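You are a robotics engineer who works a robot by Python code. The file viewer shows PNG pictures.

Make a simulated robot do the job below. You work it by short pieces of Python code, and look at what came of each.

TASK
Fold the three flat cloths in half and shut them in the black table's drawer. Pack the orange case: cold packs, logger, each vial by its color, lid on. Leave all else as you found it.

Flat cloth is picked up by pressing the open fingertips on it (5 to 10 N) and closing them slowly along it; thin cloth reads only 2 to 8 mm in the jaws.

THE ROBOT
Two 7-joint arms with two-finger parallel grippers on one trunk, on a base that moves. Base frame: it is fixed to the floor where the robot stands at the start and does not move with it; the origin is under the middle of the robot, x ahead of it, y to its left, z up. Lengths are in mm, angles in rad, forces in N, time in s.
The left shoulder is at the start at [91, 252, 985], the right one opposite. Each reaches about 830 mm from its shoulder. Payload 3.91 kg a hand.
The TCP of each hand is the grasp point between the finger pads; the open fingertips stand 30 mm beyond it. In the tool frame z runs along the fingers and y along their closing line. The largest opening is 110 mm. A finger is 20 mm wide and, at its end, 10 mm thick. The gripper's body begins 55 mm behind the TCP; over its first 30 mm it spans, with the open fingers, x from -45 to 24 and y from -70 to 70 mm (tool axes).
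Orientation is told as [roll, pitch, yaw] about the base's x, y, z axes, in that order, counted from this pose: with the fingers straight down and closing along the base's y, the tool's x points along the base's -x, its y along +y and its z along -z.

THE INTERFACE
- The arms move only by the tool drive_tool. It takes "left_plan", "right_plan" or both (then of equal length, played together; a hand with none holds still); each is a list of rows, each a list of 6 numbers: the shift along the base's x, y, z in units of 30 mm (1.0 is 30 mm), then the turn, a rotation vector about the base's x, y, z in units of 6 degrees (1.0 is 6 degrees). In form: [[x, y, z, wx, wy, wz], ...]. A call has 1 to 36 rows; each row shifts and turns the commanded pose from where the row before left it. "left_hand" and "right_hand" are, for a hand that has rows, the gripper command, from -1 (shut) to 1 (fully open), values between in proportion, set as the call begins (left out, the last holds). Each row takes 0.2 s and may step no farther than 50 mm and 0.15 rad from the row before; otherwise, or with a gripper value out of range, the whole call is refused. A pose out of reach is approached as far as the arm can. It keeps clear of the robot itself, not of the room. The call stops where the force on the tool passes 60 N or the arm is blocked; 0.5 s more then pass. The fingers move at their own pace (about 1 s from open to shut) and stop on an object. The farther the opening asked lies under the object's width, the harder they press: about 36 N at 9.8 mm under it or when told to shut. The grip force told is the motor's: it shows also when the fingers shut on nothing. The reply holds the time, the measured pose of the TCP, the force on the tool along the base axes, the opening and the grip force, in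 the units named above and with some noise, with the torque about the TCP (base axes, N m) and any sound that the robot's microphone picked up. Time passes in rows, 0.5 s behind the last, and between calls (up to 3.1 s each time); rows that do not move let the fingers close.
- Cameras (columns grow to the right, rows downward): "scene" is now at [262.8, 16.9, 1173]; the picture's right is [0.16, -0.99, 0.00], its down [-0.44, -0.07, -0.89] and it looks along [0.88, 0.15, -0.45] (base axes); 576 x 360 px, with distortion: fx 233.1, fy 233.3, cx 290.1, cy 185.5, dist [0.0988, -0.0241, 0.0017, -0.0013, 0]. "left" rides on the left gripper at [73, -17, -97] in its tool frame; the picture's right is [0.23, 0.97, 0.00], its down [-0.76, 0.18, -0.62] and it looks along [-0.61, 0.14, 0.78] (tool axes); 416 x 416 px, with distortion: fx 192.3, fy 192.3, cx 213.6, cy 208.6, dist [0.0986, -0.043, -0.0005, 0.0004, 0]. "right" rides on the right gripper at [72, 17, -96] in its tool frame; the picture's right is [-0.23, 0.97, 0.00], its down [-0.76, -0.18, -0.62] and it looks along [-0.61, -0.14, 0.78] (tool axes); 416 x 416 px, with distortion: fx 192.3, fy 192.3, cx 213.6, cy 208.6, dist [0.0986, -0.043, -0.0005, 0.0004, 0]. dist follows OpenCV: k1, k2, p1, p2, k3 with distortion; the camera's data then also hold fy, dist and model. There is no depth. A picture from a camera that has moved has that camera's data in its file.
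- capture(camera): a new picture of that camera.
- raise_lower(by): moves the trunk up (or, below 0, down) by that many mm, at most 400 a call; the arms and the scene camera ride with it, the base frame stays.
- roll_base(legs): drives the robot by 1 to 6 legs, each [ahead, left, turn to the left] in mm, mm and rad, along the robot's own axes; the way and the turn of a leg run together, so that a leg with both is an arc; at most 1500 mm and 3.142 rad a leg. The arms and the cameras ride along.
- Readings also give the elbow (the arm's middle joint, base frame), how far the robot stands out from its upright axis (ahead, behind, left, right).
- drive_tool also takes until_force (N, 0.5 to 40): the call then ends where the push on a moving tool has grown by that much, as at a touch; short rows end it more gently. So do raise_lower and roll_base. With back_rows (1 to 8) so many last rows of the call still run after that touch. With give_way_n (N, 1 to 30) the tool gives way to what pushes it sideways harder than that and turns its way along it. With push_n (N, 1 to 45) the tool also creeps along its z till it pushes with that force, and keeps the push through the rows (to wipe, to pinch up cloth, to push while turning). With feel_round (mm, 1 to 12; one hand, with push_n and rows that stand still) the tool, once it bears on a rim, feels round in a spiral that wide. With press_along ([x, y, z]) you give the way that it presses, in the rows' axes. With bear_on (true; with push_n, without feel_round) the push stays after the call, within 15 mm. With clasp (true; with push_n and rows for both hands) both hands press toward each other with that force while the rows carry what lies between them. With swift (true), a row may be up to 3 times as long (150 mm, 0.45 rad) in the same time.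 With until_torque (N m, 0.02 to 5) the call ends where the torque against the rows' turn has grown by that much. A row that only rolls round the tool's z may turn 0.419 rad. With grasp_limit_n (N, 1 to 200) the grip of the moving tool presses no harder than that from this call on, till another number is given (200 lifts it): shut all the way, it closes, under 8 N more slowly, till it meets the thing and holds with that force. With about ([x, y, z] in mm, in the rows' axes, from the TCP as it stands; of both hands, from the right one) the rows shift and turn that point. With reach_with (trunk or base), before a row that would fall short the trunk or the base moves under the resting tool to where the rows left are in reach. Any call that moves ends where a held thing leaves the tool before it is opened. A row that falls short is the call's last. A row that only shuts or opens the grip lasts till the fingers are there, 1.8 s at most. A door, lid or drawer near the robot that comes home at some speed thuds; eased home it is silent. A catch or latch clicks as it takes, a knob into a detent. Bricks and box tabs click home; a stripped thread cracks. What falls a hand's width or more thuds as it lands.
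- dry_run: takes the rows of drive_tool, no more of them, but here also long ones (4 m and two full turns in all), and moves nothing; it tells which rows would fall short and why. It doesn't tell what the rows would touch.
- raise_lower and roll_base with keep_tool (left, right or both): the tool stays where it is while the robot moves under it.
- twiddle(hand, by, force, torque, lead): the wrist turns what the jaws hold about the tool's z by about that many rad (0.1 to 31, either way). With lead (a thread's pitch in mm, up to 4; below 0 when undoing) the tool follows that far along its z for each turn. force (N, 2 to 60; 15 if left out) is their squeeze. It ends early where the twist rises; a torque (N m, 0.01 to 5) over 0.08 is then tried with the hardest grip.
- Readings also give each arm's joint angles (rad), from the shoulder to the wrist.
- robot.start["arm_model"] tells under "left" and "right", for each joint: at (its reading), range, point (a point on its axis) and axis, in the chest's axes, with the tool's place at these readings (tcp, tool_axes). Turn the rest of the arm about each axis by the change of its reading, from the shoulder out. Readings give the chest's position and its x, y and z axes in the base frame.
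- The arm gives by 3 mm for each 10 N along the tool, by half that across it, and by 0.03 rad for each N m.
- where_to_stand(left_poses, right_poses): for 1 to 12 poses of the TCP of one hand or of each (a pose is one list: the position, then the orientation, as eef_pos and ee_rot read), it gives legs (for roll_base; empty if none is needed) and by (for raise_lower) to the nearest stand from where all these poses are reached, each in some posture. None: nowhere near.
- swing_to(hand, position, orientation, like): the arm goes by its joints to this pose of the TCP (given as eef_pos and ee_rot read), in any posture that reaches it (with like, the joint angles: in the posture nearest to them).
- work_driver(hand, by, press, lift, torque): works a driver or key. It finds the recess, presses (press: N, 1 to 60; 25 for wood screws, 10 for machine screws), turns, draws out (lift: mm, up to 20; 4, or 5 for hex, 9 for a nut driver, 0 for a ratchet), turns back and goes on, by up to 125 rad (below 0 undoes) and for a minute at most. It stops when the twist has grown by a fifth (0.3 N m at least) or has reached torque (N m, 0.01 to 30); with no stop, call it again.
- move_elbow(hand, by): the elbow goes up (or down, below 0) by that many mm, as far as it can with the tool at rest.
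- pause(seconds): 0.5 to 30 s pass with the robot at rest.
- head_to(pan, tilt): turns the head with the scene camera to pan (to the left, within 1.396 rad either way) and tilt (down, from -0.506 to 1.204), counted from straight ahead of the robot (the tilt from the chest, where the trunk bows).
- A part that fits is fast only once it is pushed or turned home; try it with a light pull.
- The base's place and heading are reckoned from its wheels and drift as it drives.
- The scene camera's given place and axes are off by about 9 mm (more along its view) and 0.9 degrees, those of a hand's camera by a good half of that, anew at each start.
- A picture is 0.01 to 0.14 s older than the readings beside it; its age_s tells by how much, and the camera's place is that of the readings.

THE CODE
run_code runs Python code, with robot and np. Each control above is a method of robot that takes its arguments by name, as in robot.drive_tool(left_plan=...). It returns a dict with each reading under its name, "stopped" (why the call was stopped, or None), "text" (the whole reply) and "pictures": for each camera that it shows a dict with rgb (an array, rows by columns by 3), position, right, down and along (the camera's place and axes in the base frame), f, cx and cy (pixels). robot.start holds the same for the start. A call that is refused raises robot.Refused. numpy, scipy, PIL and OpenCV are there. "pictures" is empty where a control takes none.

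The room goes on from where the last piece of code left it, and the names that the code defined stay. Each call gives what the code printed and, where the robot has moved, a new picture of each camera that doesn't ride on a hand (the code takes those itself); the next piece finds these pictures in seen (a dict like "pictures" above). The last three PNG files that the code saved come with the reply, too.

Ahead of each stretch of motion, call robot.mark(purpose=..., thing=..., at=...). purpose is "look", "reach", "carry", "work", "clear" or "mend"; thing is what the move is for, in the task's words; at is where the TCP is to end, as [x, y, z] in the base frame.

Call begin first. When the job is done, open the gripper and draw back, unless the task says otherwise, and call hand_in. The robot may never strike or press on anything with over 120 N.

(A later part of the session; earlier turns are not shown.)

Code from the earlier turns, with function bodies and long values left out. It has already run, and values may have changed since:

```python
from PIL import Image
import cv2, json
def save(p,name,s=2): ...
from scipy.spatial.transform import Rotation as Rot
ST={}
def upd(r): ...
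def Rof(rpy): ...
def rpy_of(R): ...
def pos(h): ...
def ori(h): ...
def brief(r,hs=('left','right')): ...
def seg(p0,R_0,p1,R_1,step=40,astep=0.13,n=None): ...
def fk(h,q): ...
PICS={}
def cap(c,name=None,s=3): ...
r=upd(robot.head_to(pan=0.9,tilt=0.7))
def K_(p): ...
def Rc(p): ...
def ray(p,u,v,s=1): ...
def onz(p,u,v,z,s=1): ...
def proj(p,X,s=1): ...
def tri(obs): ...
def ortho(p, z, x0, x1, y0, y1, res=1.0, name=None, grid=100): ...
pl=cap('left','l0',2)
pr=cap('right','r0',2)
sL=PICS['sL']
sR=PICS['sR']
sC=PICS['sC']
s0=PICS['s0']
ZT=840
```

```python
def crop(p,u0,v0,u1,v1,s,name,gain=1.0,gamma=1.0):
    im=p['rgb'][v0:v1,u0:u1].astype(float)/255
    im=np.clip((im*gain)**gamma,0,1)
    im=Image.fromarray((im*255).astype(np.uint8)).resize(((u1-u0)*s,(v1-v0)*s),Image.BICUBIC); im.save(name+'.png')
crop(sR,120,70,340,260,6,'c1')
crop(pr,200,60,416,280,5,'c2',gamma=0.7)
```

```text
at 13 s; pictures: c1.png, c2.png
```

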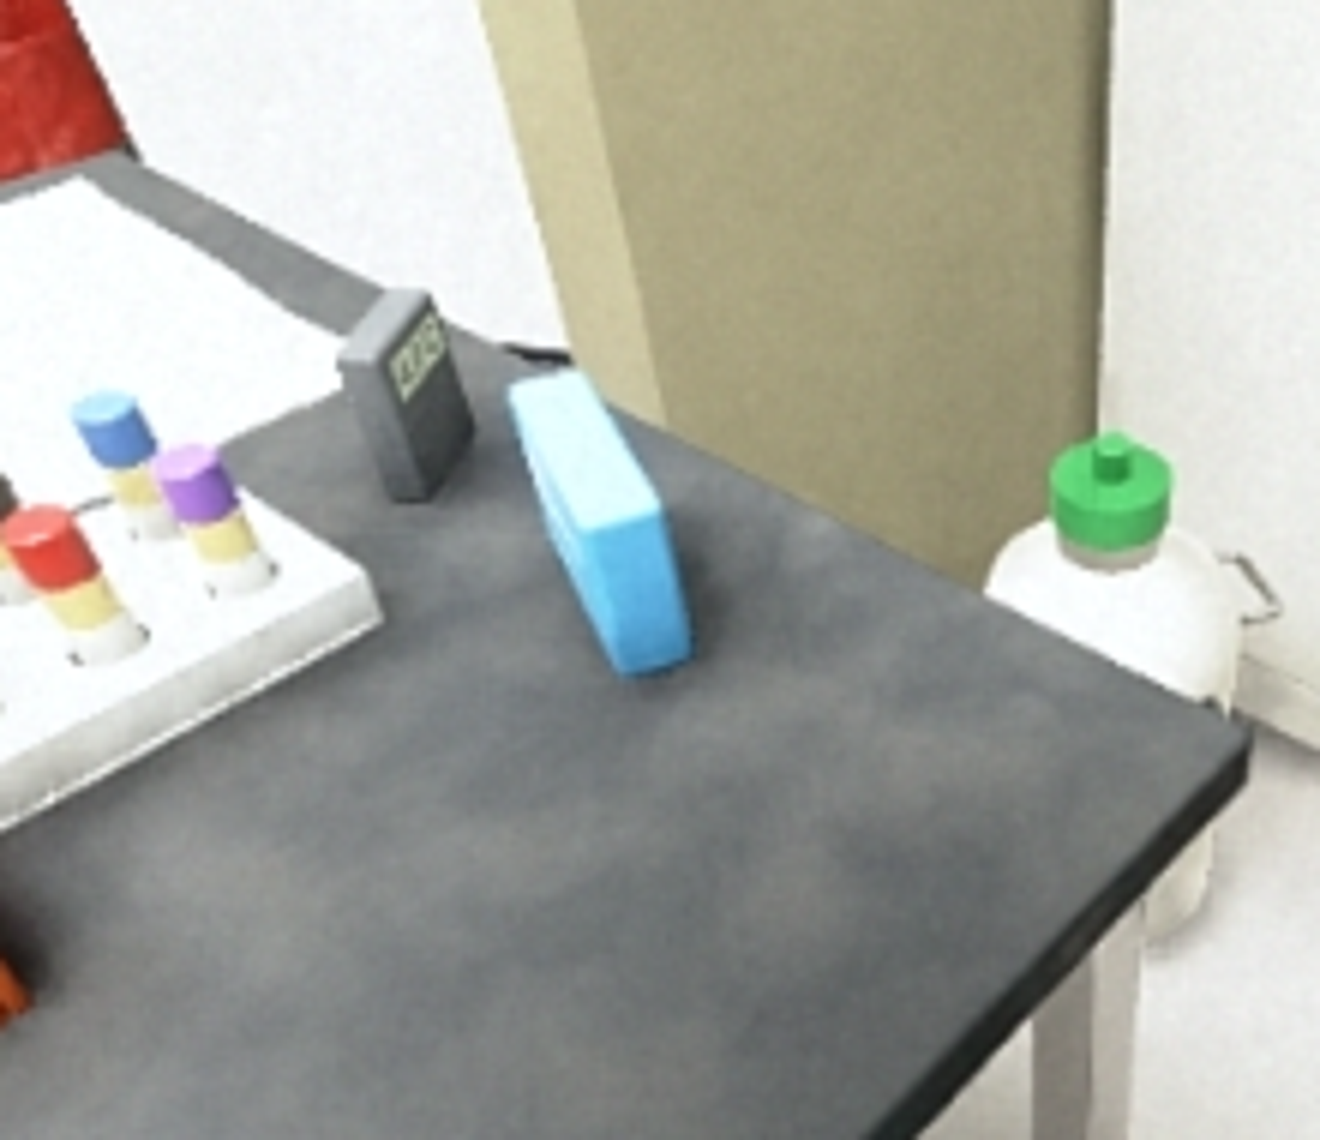

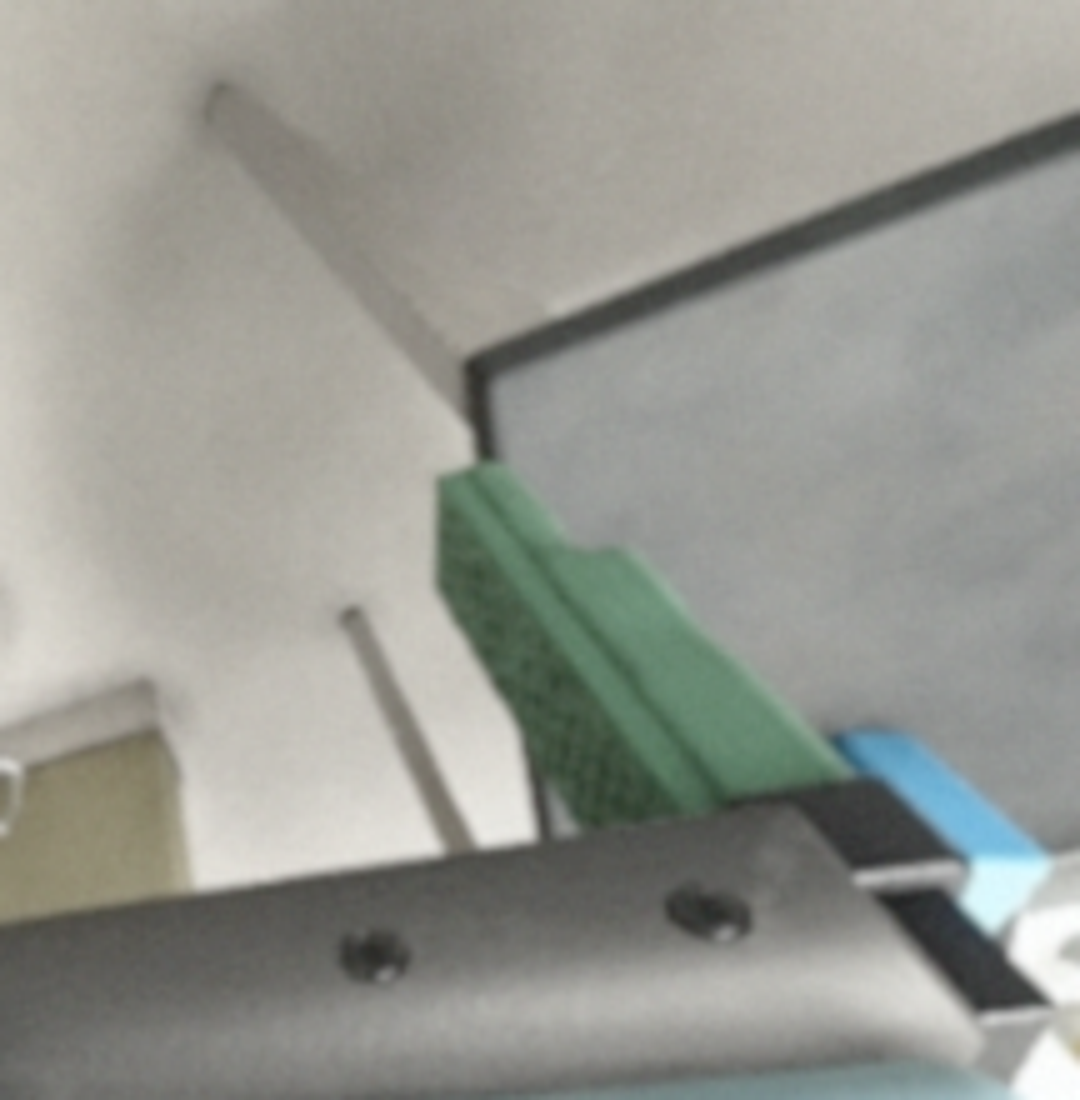

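```python
robot.mark(purpose='look',thing='way round the black table',at=[378,463,1130])
r=upd(robot.raise_lower(by=200)); brief(r)
for k in ['trunk travel left (down, up)','stands out','chest position','chest axes','head pan, tilt','left_joint angles','right_joint angles']: print(k,ST[k])
p=cap('scene','sL2'); print(p['position'],p['along'])
```

```text
t 16.0 stopped: None
  left [378.9, 463.3, 1129.0] [0.007, 0.007, -0.003] F [-0.1, 0.1, 0.2] T [0.0, -0.03, 0.0] w 110.0 g 0.1 elb [86.9, 556.8, 1316.4]
  right [377.9, -419.8, 1199.6] [0.0, 0.0, 0.004] F [-0.1, -0.2, -0.2] T [0.03, -0.01, -0.01] w 110.0 g 0.0 elb [91.2, -530.0, 1365.1]
trunk travel left (down, up) [-444.0, 71.0]
stands out [430.0, 280.0, 630.0, 610.0]
chest position [31.4, -0.1, 1191.8]
chest axes [[0.9296, 0.0, -0.3685], [0.0, 1.0, -0.0001], [0.3685, 0.0, 0.9296]]
head pan, tilt [0.901, 0.702]
left_joint angles [0.325, 1.967, 0.18, 1.932, 1.979, -1.55, 0.398]
right_joint angles [0.311, 2.124, 0.321, 1.901, 2.168, -1.595, 0.445]
[ 147.9   74.2 1363.3] [ 0.474  0.599 -0.645]
at 16 s; pictures: scene, sL2.png
```

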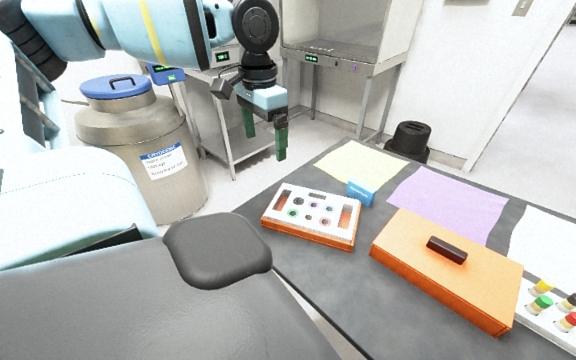

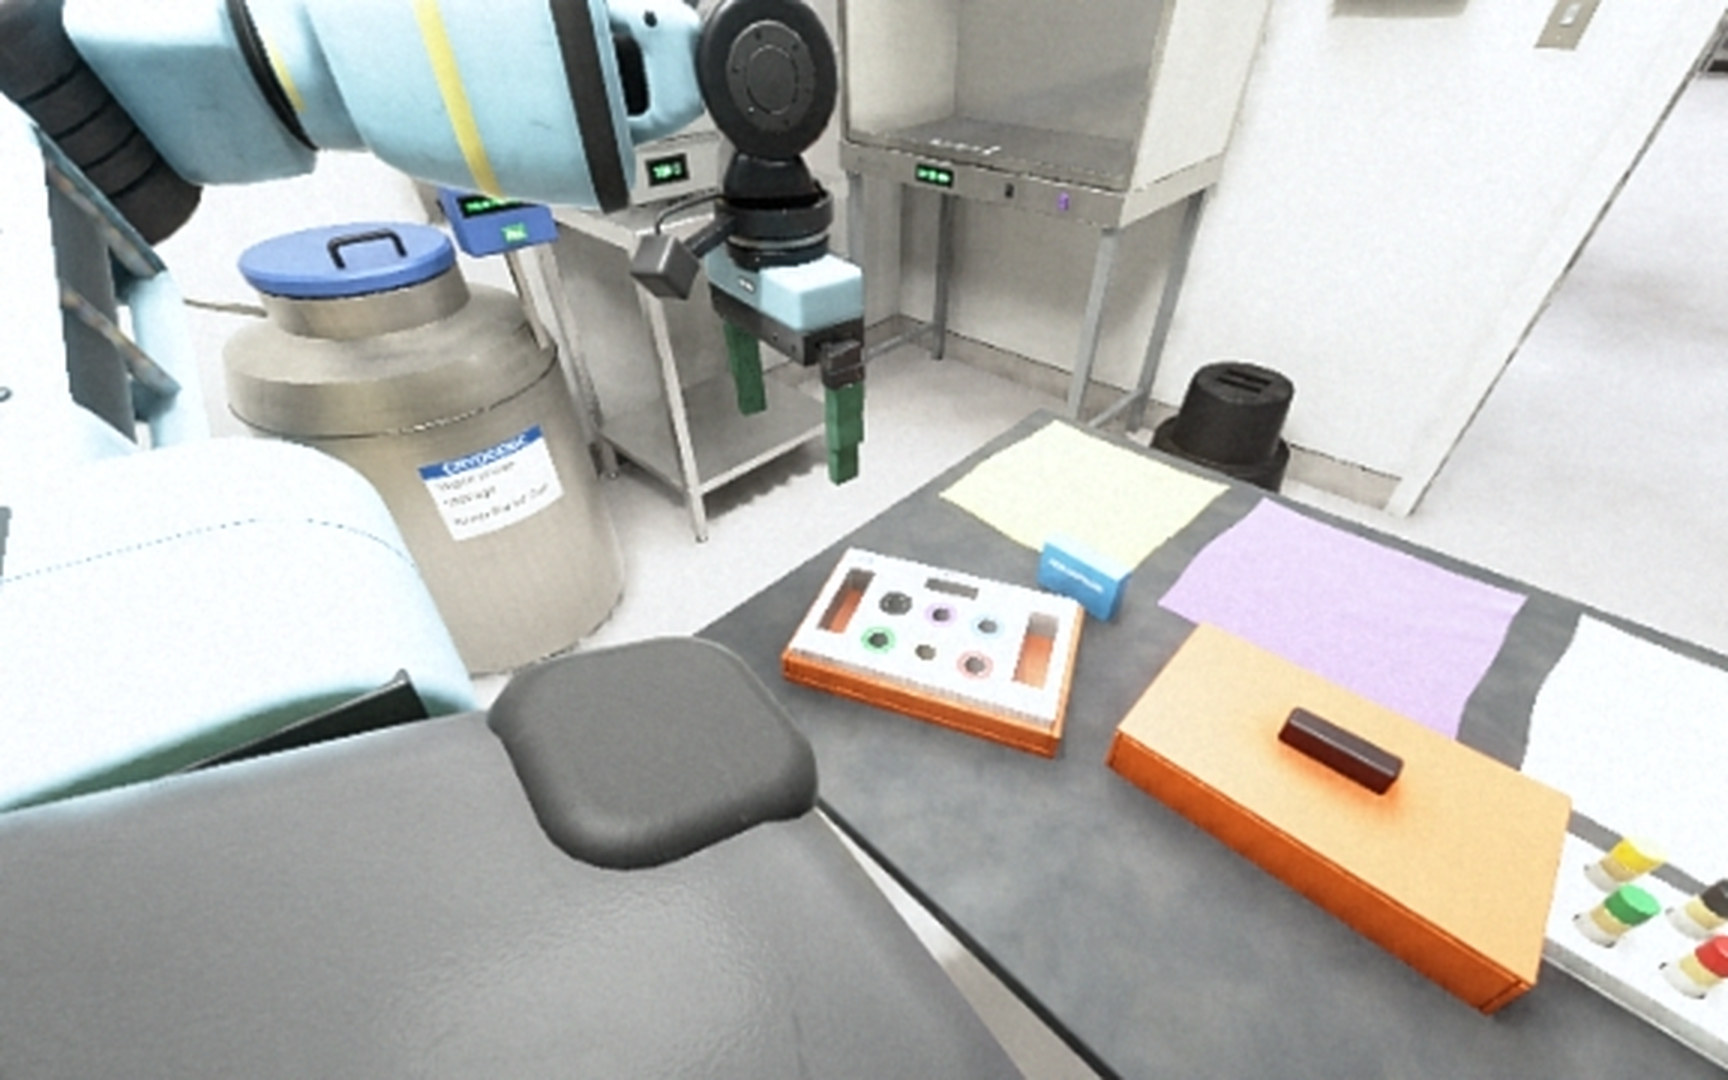

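```python
sL2=PICS['sL2']
for n,u,v in [('tank',480,676),('tank',560,655),('tank',610,620),('tank',624,570),('trolley',700,540),('trolley back',610,477),('bsc back',938,358),('bsc',1135,432),('door',1400,518),('wall',1180,430),('corner',895,340)]:
    print(n,onz(sL2,u,v,0,3))
print('tank lid handle',tri([(sL2,335,246,3),(sL2,335,246.1,3)]) if 0 else '')
print('label TL',tri([(sL2,418,468,3),(sL,313,374,3)]))
print('label TR',tri([(sL2,541,425,3),(sL,462,335,3)]))
print('FL',tri([(sL2,1040,409,3),(sL,1030,272,3)]))
print('purple',tri([(sL2,1527,598,3),(sL,1662,433,3)]),tri([(sL2,1159,602,3),(sL,1174,450,3)]))
print('yellow',tri([(sL2,941,495,3),(sL,901,348,3)]))
print('stool',tri([(sL2,1243,378,3),(sL,1255,312,3)]))
print('bsc display',tri([(sL2,933,175,3),(sL,918,86,3)]))
print('bsc corner',tri([(sL2,1122,228,3),(sL,1121,130,3)]))
print('green',tri([(sL2,878,639,3),(sL,795,468,3)]))
print('lidcorner',tri([(sL2,1106,764,3),(sL,1102,620,3)]))
print('casecorner',tri([(sL2,1055,757,3),(sL,1031,616,3)]))
ortho(sL2,0,-600,3200,0,3200,3.5,'o2',grid=500);
```

```text
tank [ 119.267 1582.767    0.   ]
tank [ 290.497 1530.243    0.   ]
tank [ 436.461 1572.063    0.   ]
tank [ 549.005 1743.485    0.   ]
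trolley [ 787.058 1733.573    0.   ]
trolley back [ 712.628 2233.063    0.   ]
bsc back [2251.327 2244.154    0.   ]
bsc [2384.434 1296.412    0.   ]
door [2554.233  472.243    0.   ]
wall [2523.493 1200.624    0.   ]
corner [2225.049 2515.188    0.   ]
tank lid handle 
label TL (array([ 196.873, 1554.911,  585.901]), [0.1, 0.1])
label TR (array([ 431.495, 1565.06 ,  595.313]), [1.6, 1.6])
FL (array([946.502, 669.258, 845.147]), [0.4, 0.4])
purple (array([1000.892,   91.19 ,  853.045]), [0.5, 0.5]) (array([724.537, 312.007, 842.016]), [0.8, 0.8])
yellow (array([670.774, 592.82 , 849.173]), [0.9, 0.9])
stool (array([2250.955,  942.803,  387.884]), [2.1, 2.1])
bsc display (array([1737.467, 1787.571,  863.683]), [0.2, 0.2])
bsc corner (array([1812.98 , 1177.068,  833.932]), [5.2, 5.2])
green (array([426.428, 416.32 , 892.928]), [0.4, 0.4])
lidcorner (array([513.377, 221.587, 849.194]), [0.8, 0.8])
casecorner (array([489.868, 254.182, 841.534]), [1.0, 1.0])
at 16 s; pictures: o2.png
```

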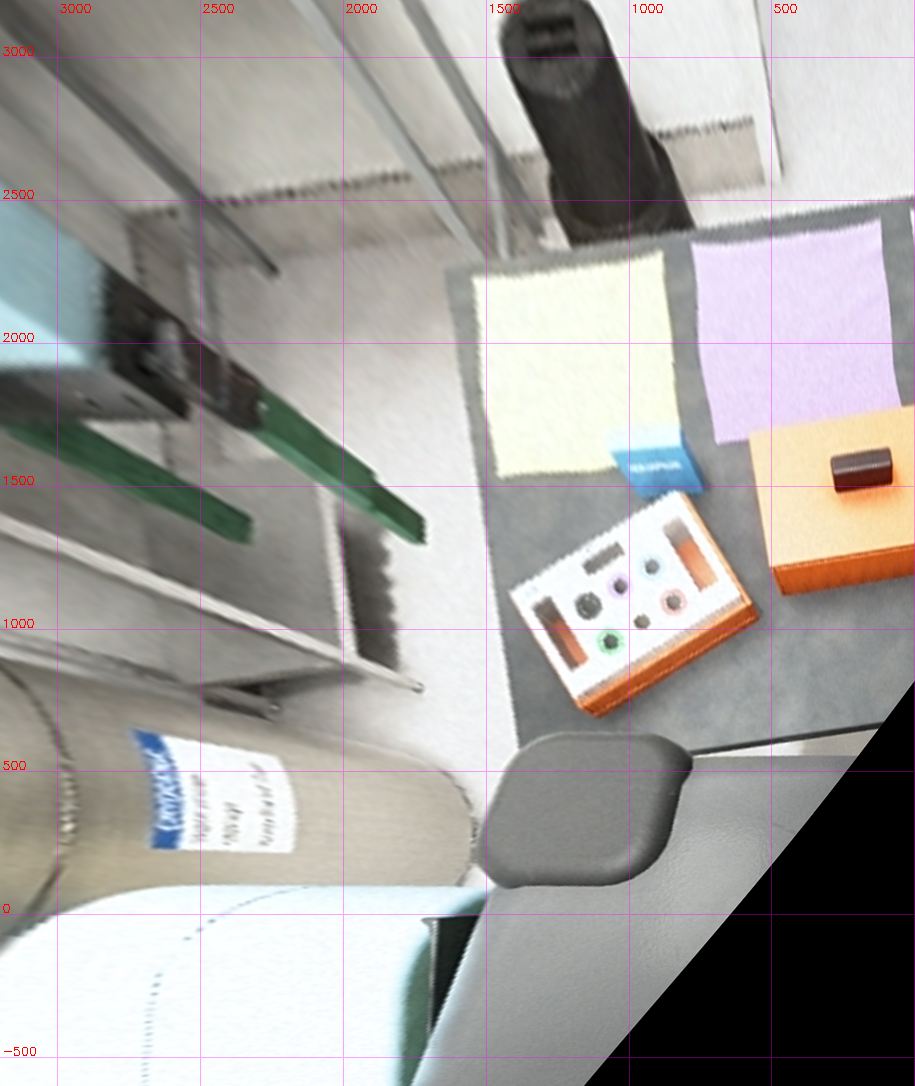

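```python
robot.mark(purpose='look',thing='way round the black table',at=list(pos('left')))
r=upd(robot.head_to(pan=1.39,tilt=0.25)); p=cap('scene','sL3'); print(p['position'],p['along'])
cap('left','l1',2);
```

```text
[ 108.5  104.  1409.5] [ 0.176  0.953 -0.246]
at 17 s; pictures: scene, sL3.png, l1.png
```

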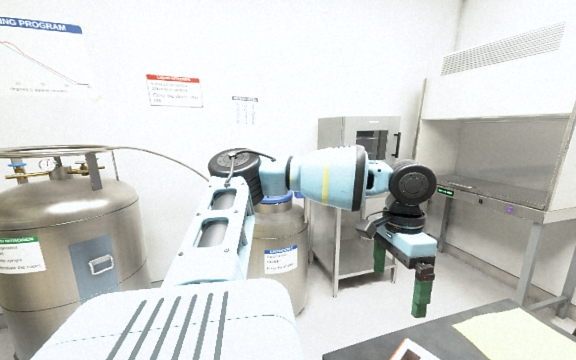

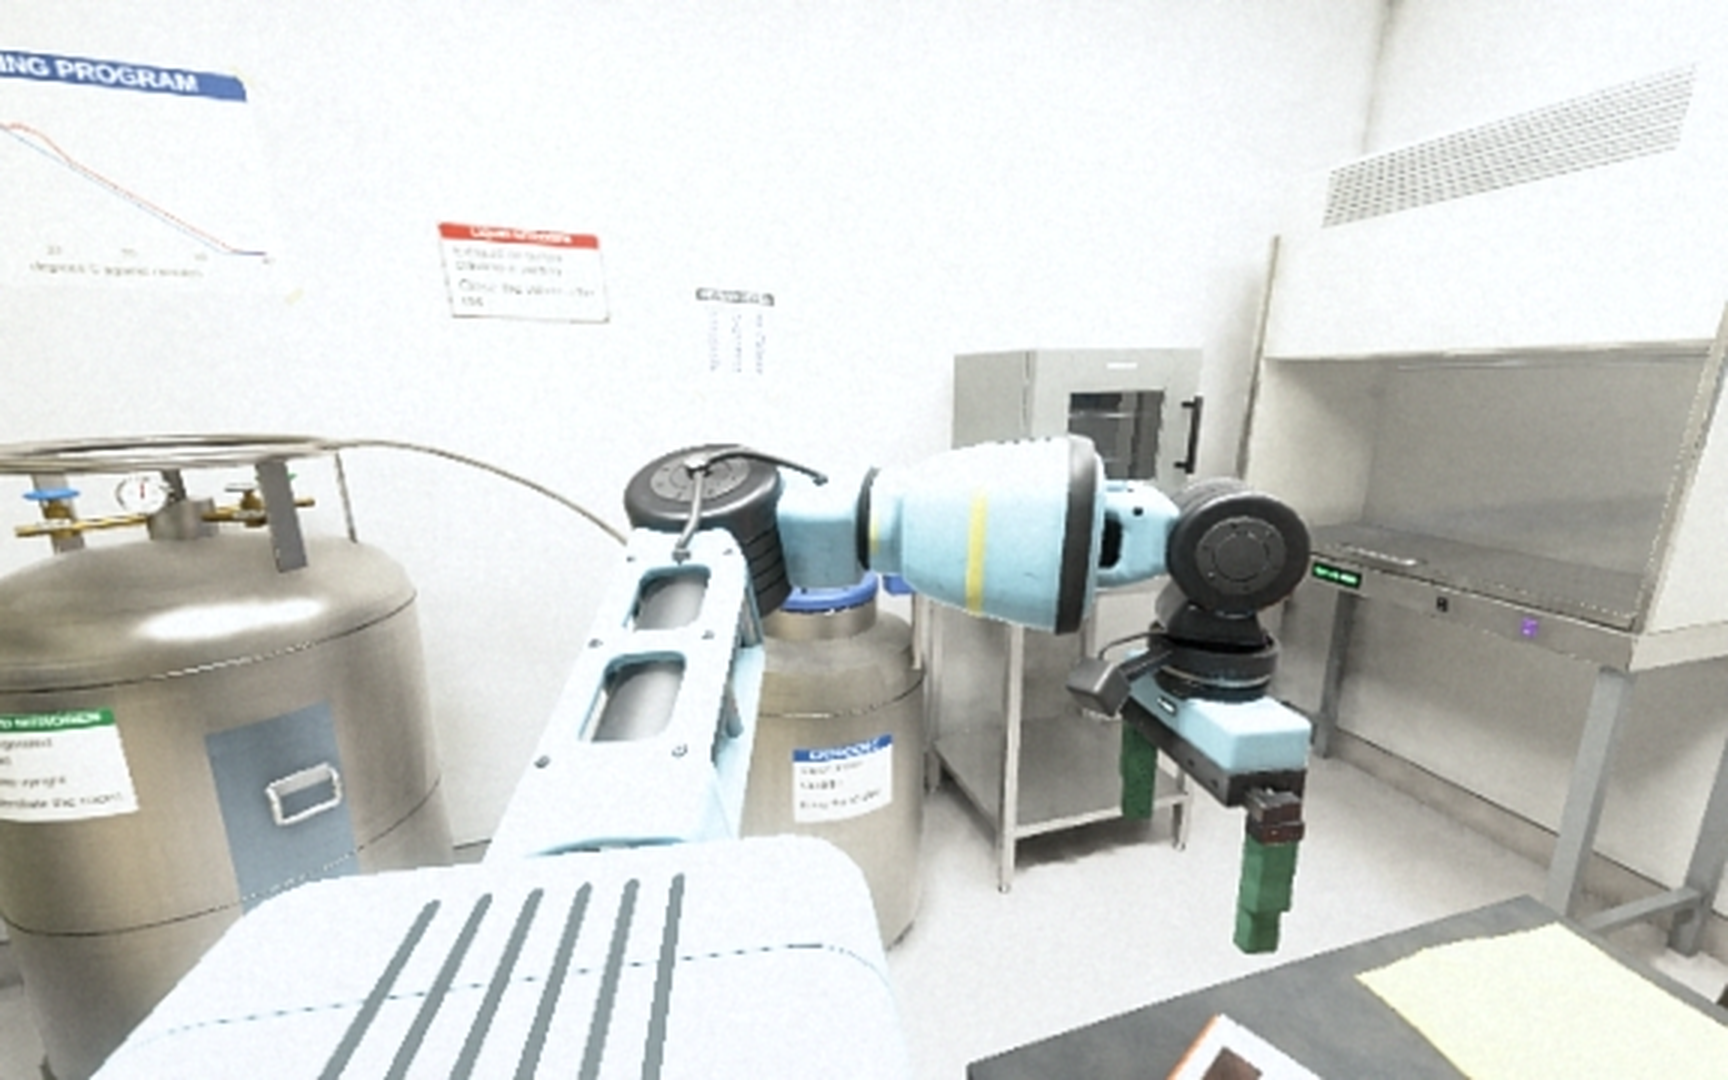

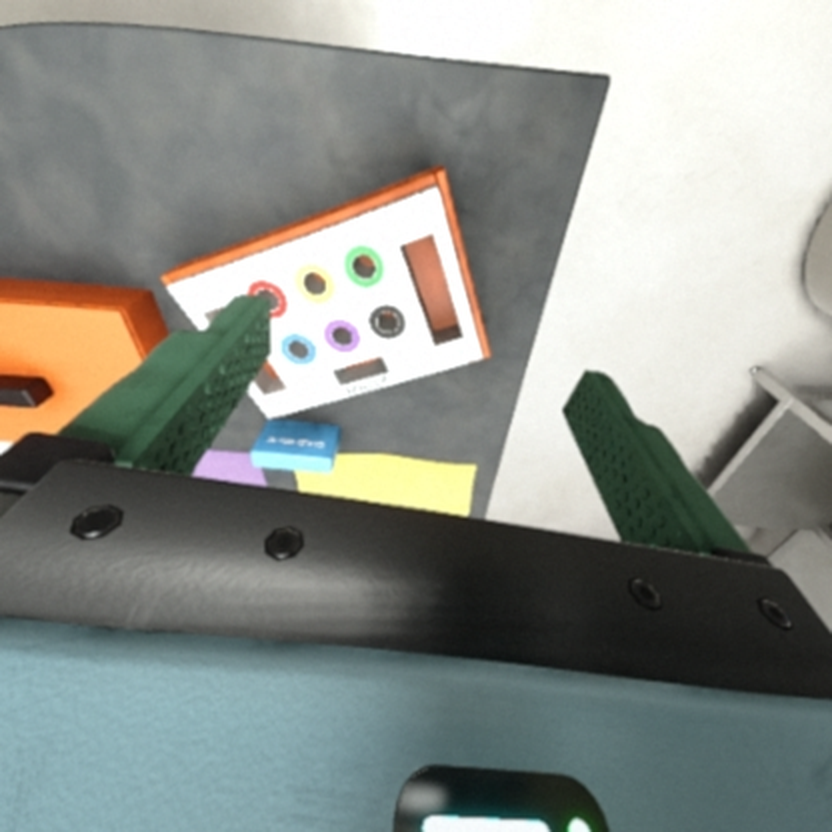

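```python
sL3=PICS['sL3']
TH=0.155
def uv(P): P=np.array(P,float); return np.array([P[0]*np.cos(TH)+P[1]*np.sin(TH),-P[0]*np.sin(TH)+P[1]*np.cos(TH)])
for n,u,v in [('sil R',415,600),('sil R',440,780),('sil R',452,860),('sil L',10,940),('sil L',40,1050),('top',185,520)]:
    o,d=ray(sL3,u,v,3); print(n,np.degrees(np.arctan2(d[1],d[0])),np.degrees(np.arcsin(d[2])))
for n,u,v in [('bottomL',45,1075),('wall',465,865),('wallL',5,990),('trolley',1003,890),('trolley2',1180,848),('bsc',1320,755),('bsc',1683,955),('tank',900,945)]:
    P=onz(sL3,u,v,0,3); print(n,P,uv(P))
l1=PICS['l1']
for n,u,v in [('tank',805,270),('tank',812,230),('tank',820,305),('trolley',755,370)]:
    P=onz(l1,u,v,0,2); print(n,P,uv(P))
print(tri([(l1,609,76,2),(PICS['l0'],826,62,2)]))
print(tri([(l1,364,266,2),(PICS['l0'],305,418,2)]))
print(tri([(l1,364,266,2),(sL2,878,639,3)]))
```

```text
sil R 112.8923210303225 -14.796498015207979
sil R 113.02495544004928 -26.77198338836315
sil R 112.95654598298566 -31.836153928380313
sil L 132.413264970452 -27.33748521852693
sil L 132.53659684314226 -32.5929095905741
top 122.60065288332093 -8.297277624245192
bottomL [-1321.337  1657.842     0.   ] [-1049.558  1841.955]
wall [-731.508 2161.219    0.   ] [-389.089 2248.24 ]
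wallL [-1598.561  1932.617     0.   ] [-1281.039  2156.234]
trolley [ 790.575 1741.813    0.   ] [1049.999 1598.883]
trolley2 [1393.516 1830.477    0.   ] [1659.399 1593.401]
bsc [2247.654 2254.387   -0.   ] [2568.74  1880.367]
bsc [2370.201 1298.012    0.   ] [2542.173  916.539]
tank [ 460.331 1602.747    0.   ] [ 702.244 1512.466]
tank [ 445.43  1653.874    0.   ] [ 695.415 1565.281]
tank [ 346.738 1583.819    0.   ] [ 587.091 1511.302]
tank [ 527.817 1787.742    0.   ] [ 797.481 1684.825]
trolley [ 778.004 1765.999    0.   ] [1041.313 1624.719]
(array([265.81 , 570.471, 855.094]), [0.5, 0.5])
(array([414.67 , 420.502, 901.343]), [0.2, 0.2])
(array([423.14 , 418.389, 890.407]), [4.7, 4.7])
at 17 s; pictures: none, as the robot has not moved
```

```python
robot.mark(purpose='reach',thing='cloths at the far side of the black table',at=[1200,400,1130])
r=upd(robot.head_to(pan=0.6,tilt=0.65))
r=upd(robot.roll_base(legs=[[-129,569,0],[0,566,-1.416]])); brief(r)
b=ST['robot x, y, heading']; print(b,uv(b[:2]),b[2]-TH)
cap('scene','sW1');
```

```text
t 29.5 stopped: None
  left [734.3, 679.4, 1130.5] [0.007, 0.005, -1.379] F [0.2, -0.1, 0.0] T [0.02, 0.02, 0.0] w 110.0 g 0.0 elb [768.9, 984.9, 1316.0]
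  right [-132.3, 507.7, 1200.0] [0.0, -0.002, -1.372] F [-0.1, -0.2, -0.2] T [0.03, -0.01, 0.0] w 110.0 g 0.1 elb [-296.3, 767.9, 1365.0]
  > cut short: leg 2
[206.4, 960.4, -1.374] [352.192 917.022] -1.5290000000000001
at 30 s; pictures: scene, sW1.png
```

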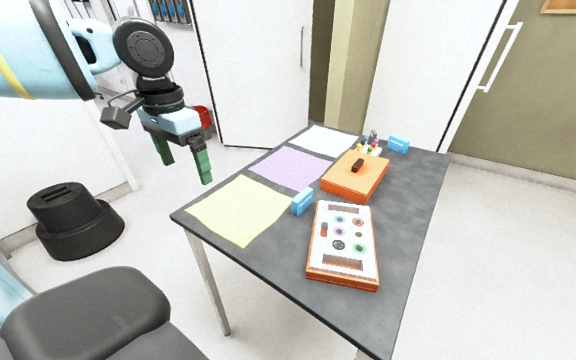

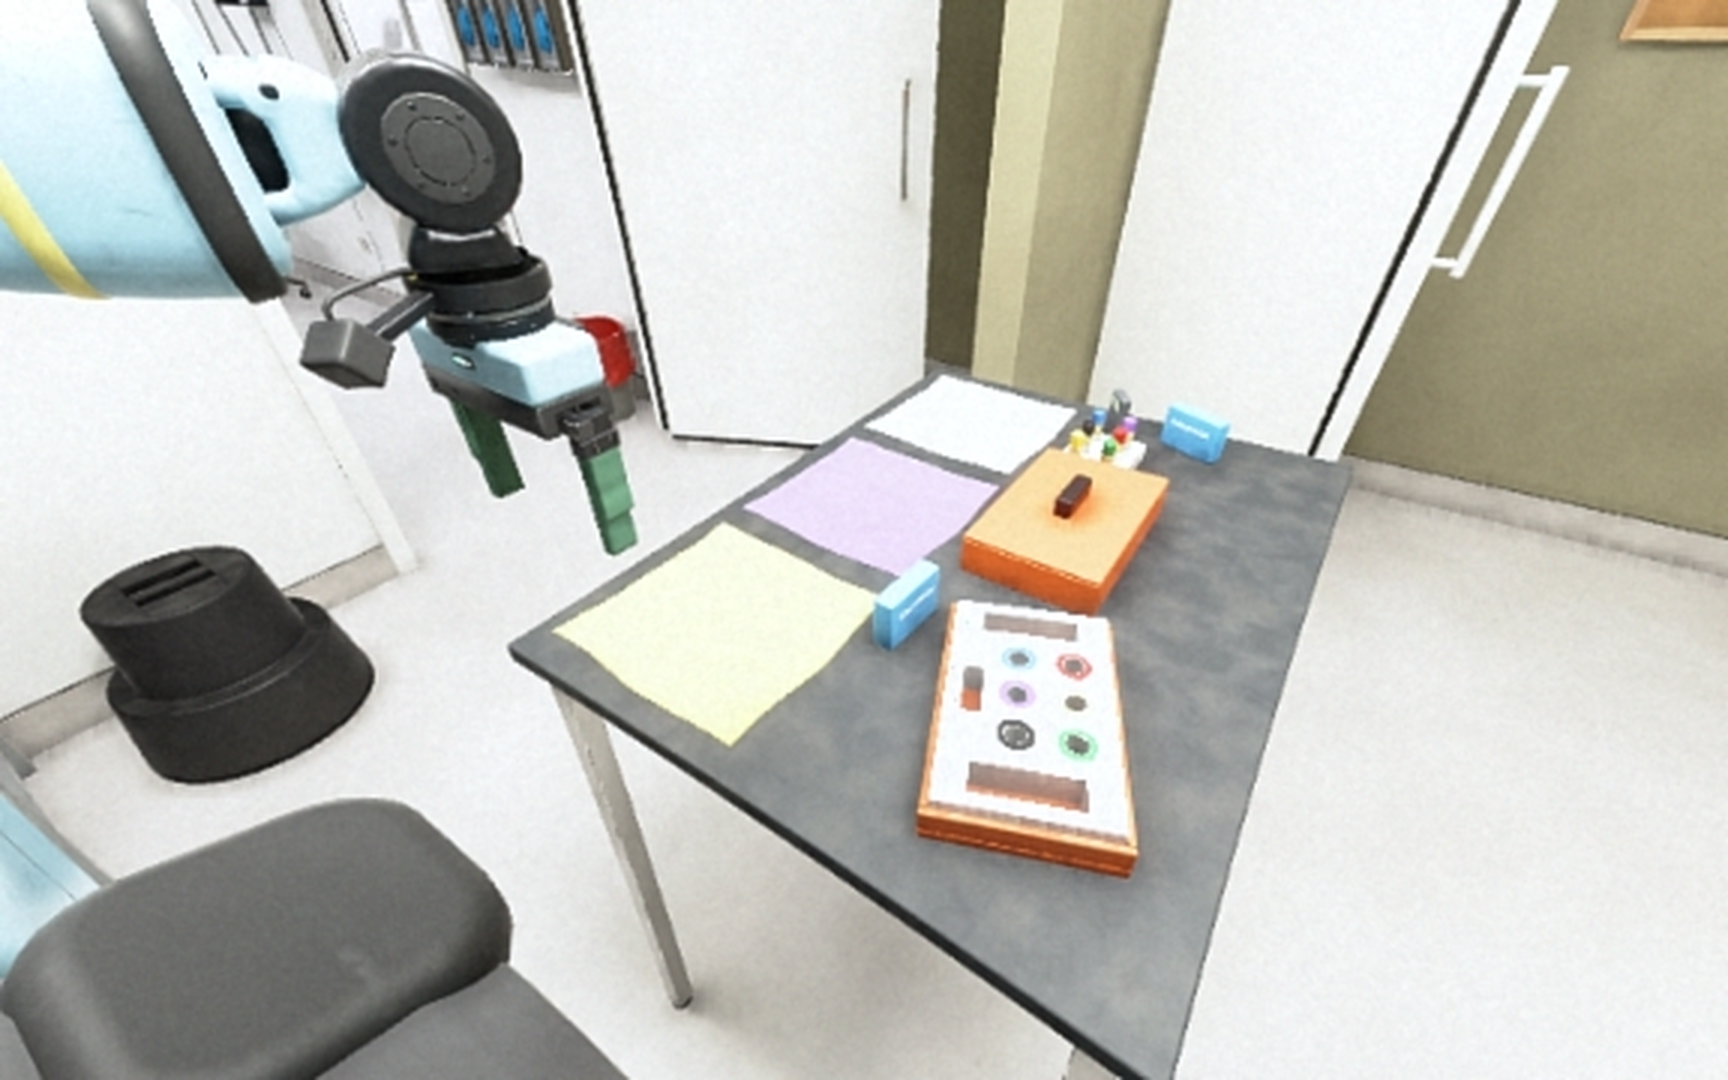

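```python
print(r['text'])
sW1=PICS['sW1']
for n,u,v in [('FL',511,646),('NR',1352,466),('FR',935,367),('casecorner',1130,877)]:
    P=onz(sW1,u,v,845,3); print(n,P,uv(P))
for n,u,v in [('stool',372,680),('stool',300,750),('stool',200,780),('door',672,437),('door',815,448),('frame',412,568),('leg',683,1003),('wall',1720,570)]:
    P=onz(sW1,u,v,0,3); print(n,P,uv(P))
```

```text
time_s: 29.5
left_eef_pos: [734.3, 679.4, 1130.5]
left_ee_rot: [0.007, 0.005, -1.379]
left_contact_force: [0.2, -0.1, 0.0]
left_torque: [0.02, 0.02, 0.0]
left_width: 110.0
left_gripper_force: 0.0
left_joint angles: [0.332, 1.967, 0.178, 1.932, 1.981, -1.553, 0.398]
left_elbow: [768.9, 984.9, 1316.0]
right_eef_pos: [-132.3, 507.7, 1200.0]
right_ee_rot: [0.0, -0.002, -1.372]
right_contact_force: [-0.1, -0.2, -0.2]
right_torque: [0.03, -0.01, 0.0]
right_width: 110.0
right_gripper_force: 0.1
right_joint angles: [0.312, 2.122, 0.321, 1.901, 2.168, -1.595, 0.443]
right_elbow: [-296.3, 767.9, 1365.0]
trunk travel left (down, up): [-443.0, 71.0]
robot x, y, heading: [206.4, 960.4, -1.374]
stands out: [430.0, 280.0, 630.0, 610.0]
chest position: [212.0, 929.4, 1191.8]
chest axes: [[0.1815, -0.9117, -0.3685], [0.9808, 0.1951, 0.0004], [0.0716, -0.3615, 0.9296]]
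head pan, tilt: [0.602, 0.649]
cut short: leg 2
FL [940.284 696.16  845.   ] [1036.485  542.653]
NR [ 461.718 -324.047  845.   ] [ 406.156 -391.443]
FR [1134.586 -187.129  845.   ] [1092.095 -360.043]
casecorner [362.856 461.701 845.   ] [429.783 400.148]
stool [2104.999  809.018    0.   ] [2204.66   474.349]
stool [1978.08   982.114    0.   ] [2105.985  664.964]
stool [2034.649 1144.394    0.   ] [2186.929  816.565]
door [2753.972 -443.793   -0.   ] [2652.444 -863.631]
door [2274.655 -808.297    0.   ] [ 2122.6   -1149.768]
frame [2533.776  586.824    0.   ] [2593.994  188.624]
leg [904.035 661.267   0.   ] [995.283 513.774]
wall [ -194.401 -2204.234     0.   ] [ -532.36  -2147.797]
at 30 s; pictures: none, as the robot has not moved
```

```python
robot.mark(purpose='reach',thing="black table's drawer",at=[1200,300,1130])
r=upd(robot.roll_base(legs=[[-10,668,0],[0,648,-1.571],[-200,450,0]])); brief(r)
r=upd(robot.head_to(pan=0.0,tilt=0.75))
b=ST['robot x, y, heading']; print(b,uv(b[:2]),b[2]-TH)
cap('scene','sF1');
```

```text
t 45.9 stopped: None
  left [1402.8, -143.6, 1130.1] [0.007, 0.005, -2.892] F [0.3, -0.2, -0.1] T [0.02, 0.03, 0.0] w 110.0 g 0.1 elb [1708.9, -160.2, 1316.1]
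  right [1181.5, 711.7, 1200.5] [0.0, -0.002, -2.885] F [-0.1, 0.4, 0.0] T [-0.06, -0.02, 0.01] w 110.0 g 0.1 elb [1432.0, 891.0, 1365.0]
  > cut short: leg 2
[1651.5, 396.3, -2.88] [1692.882  136.59 ] -3.0349999999999997
at 47 s; pictures: scene, sF1.png
```

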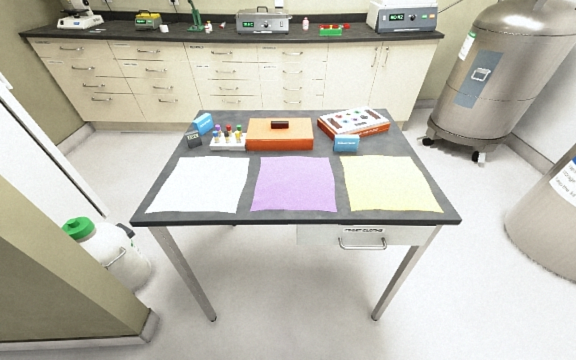

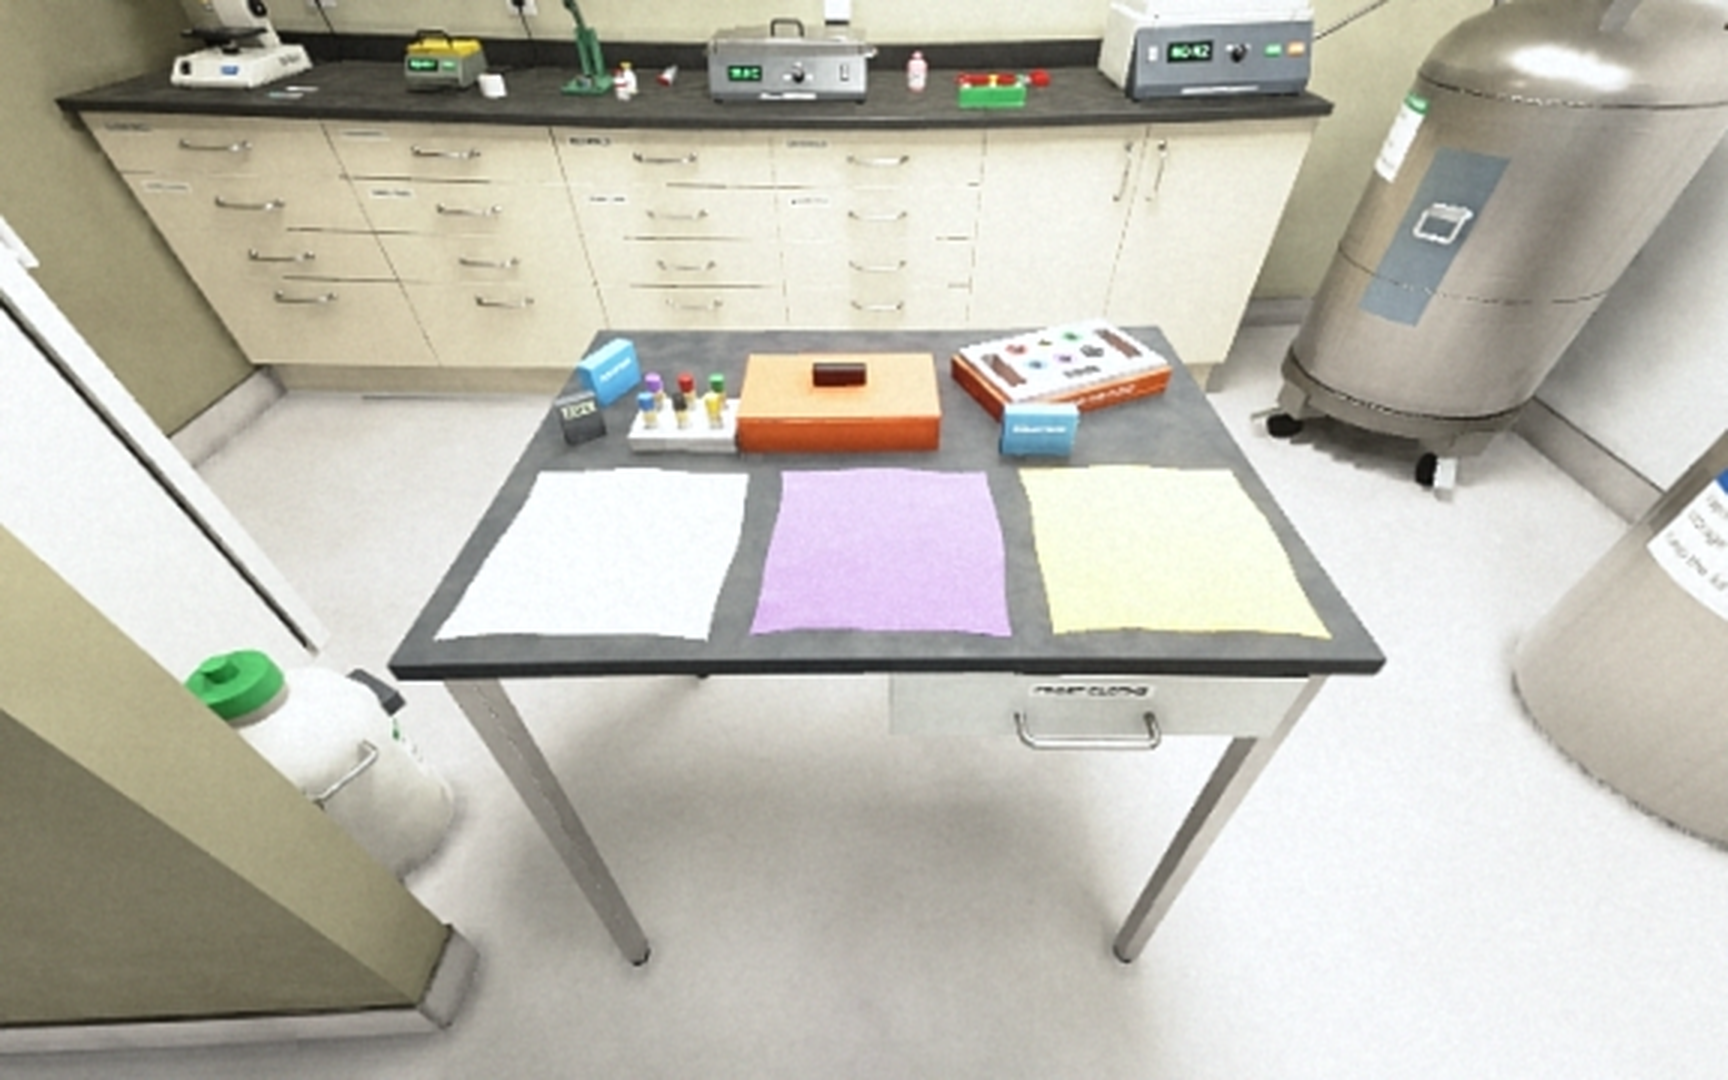

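```python
sF1=PICS['sF1']; ZT=845
A=onz(sF1,388,662,ZT,3); B=onz(sF1,1386,658,ZT,3); C=onz(sF1,1161,327,ZT,3); D=onz(sF1,598,331,ZT,3)
print(A,B,C,D,np.linalg.norm(A-B),np.linalg.norm(C-D),np.linalg.norm(A-D),np.linalg.norm(B-C))
class Frame:
    def __init__(s,o,th): s.o=np.array([o[0],o[1],0.]); s.th=th; s.R=Rot.from_euler('z',th).as_matrix()
    def toB(s,p): return np.array(p,float)@s.R.T+s.o
    def toW(s,P): return (np.array(P,float)-s.o)@s.R
    def cam(s,p):
        q=dict(p); q['position']=s.toW(p['position'])
        for k in('right','down','along'): q[k]=np.array(p[k])@s.R
        return q
yv=(A-B)+(D-C); th=np.arctan2(yv[1],yv[0])-np.pi/2
W=Frame((A+B)/2,th); print(W.o,W.th)
def base(): b=ST['robot x, y, heading']; return W.toW([b[0],b[1],0])[:2], (b[2]-W.th+np.pi)%(2*np.pi)-np.pi
print(base())
q=W.cam(sF1); print(q['position'])
ortho(q,ZT,-100,760,-520,520,0.9,'o1',grid=50);
crop(sF1,280,205,480,275,8,'c1')
```

```text
[1183.53  -168.034  845.   ] [954.681 699.339 845.   ] [298.463 533.217 845.   ] [ 538.308 -337.666  845.   ] 897.0553492088354 903.3064782805884 667.1478608951345 676.9180985037794
[1069.106  265.652    0.   ] -2.8782210843947036
(array([-596.325,   25.476]), np.float64(-0.001778915605296305))
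[-416.871   19.968 1358.8  ]
at 47 s; pictures: o1.png, c1.png
```

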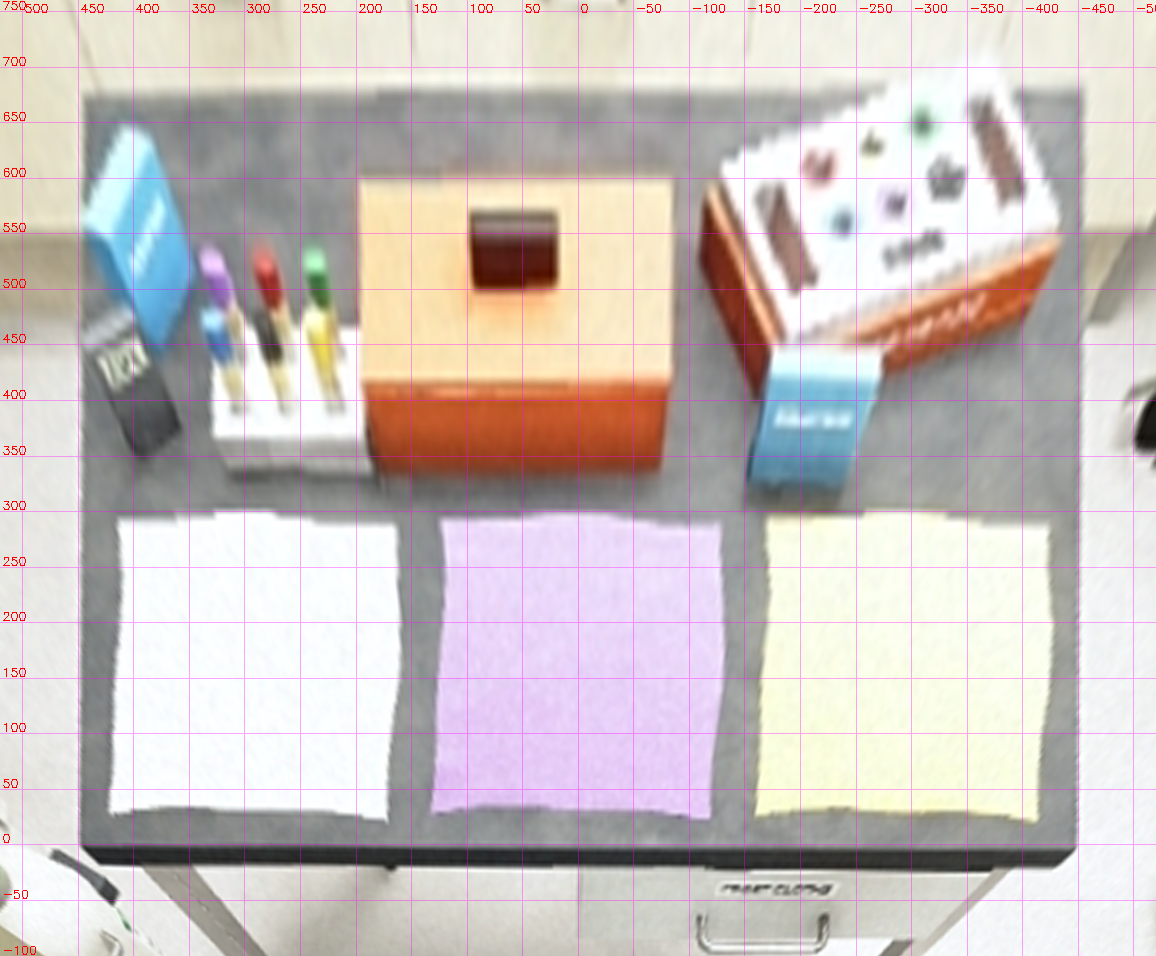

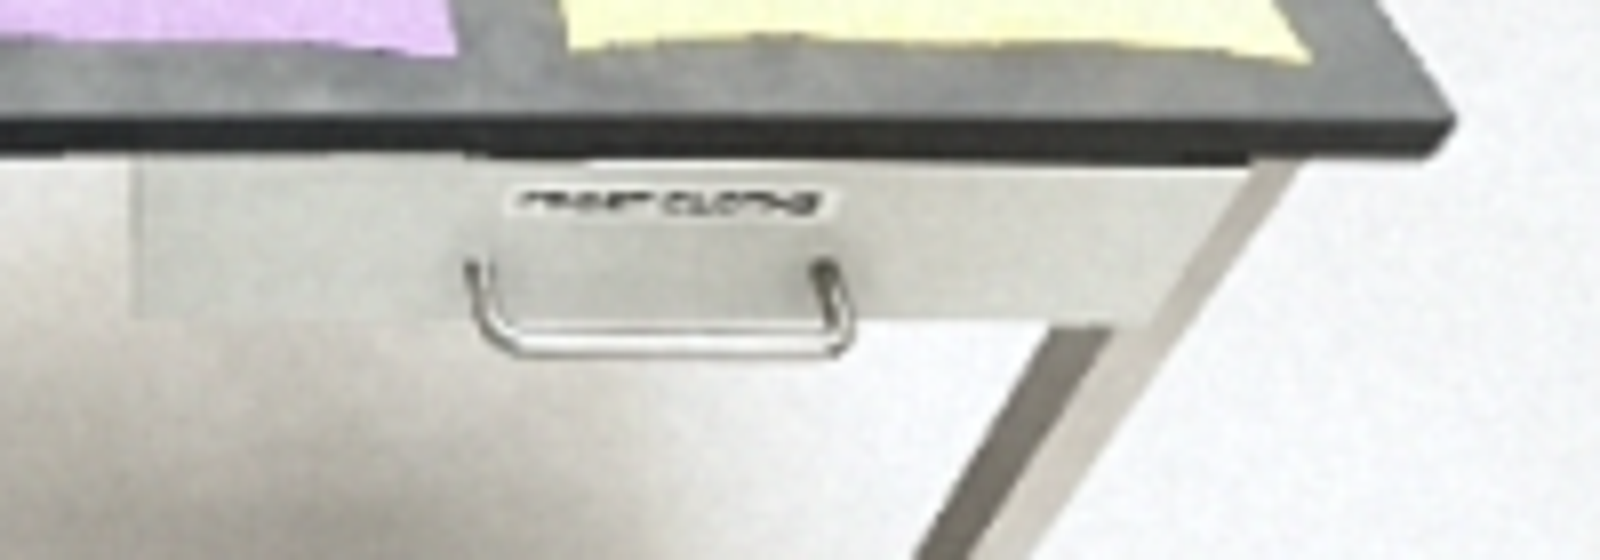

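```python
q=W.cam(sF1)
for n,u,v in [('pillar',447,1027),('pillar',478,965),('wall',5,1058),('legL',638,962),('legR',1125,960),('tank',1515,690),('tank',1600,790),('bench',700,400)]:
    print(n,onz(q,u,v,0,3))
robot.mark(purpose='look',thing="room for the drawer",at=list(pos('right')))
r=upd(robot.head_to(pan=0.0,tilt=1.2))
cap('scene','sF2',2); cap('right','r1',2); cap('left','l2',2);
```

```text
pillar [-50.731 694.119  -0.   ]
pillar [ 34.934 682.819  -0.   ]
wall [ -59.845 1336.232    0.   ]
legL [ 28.036 415.514   0.   ]
legR [  21.996 -422.232    0.   ]
tank [  590.295 -1445.264     0.   ]
tank [  349.807 -1442.904     0.   ]
bench [1904.199  630.025    0.   ]
at 49 s; pictures: scene, sF2.png, r1.png, l2.png
```

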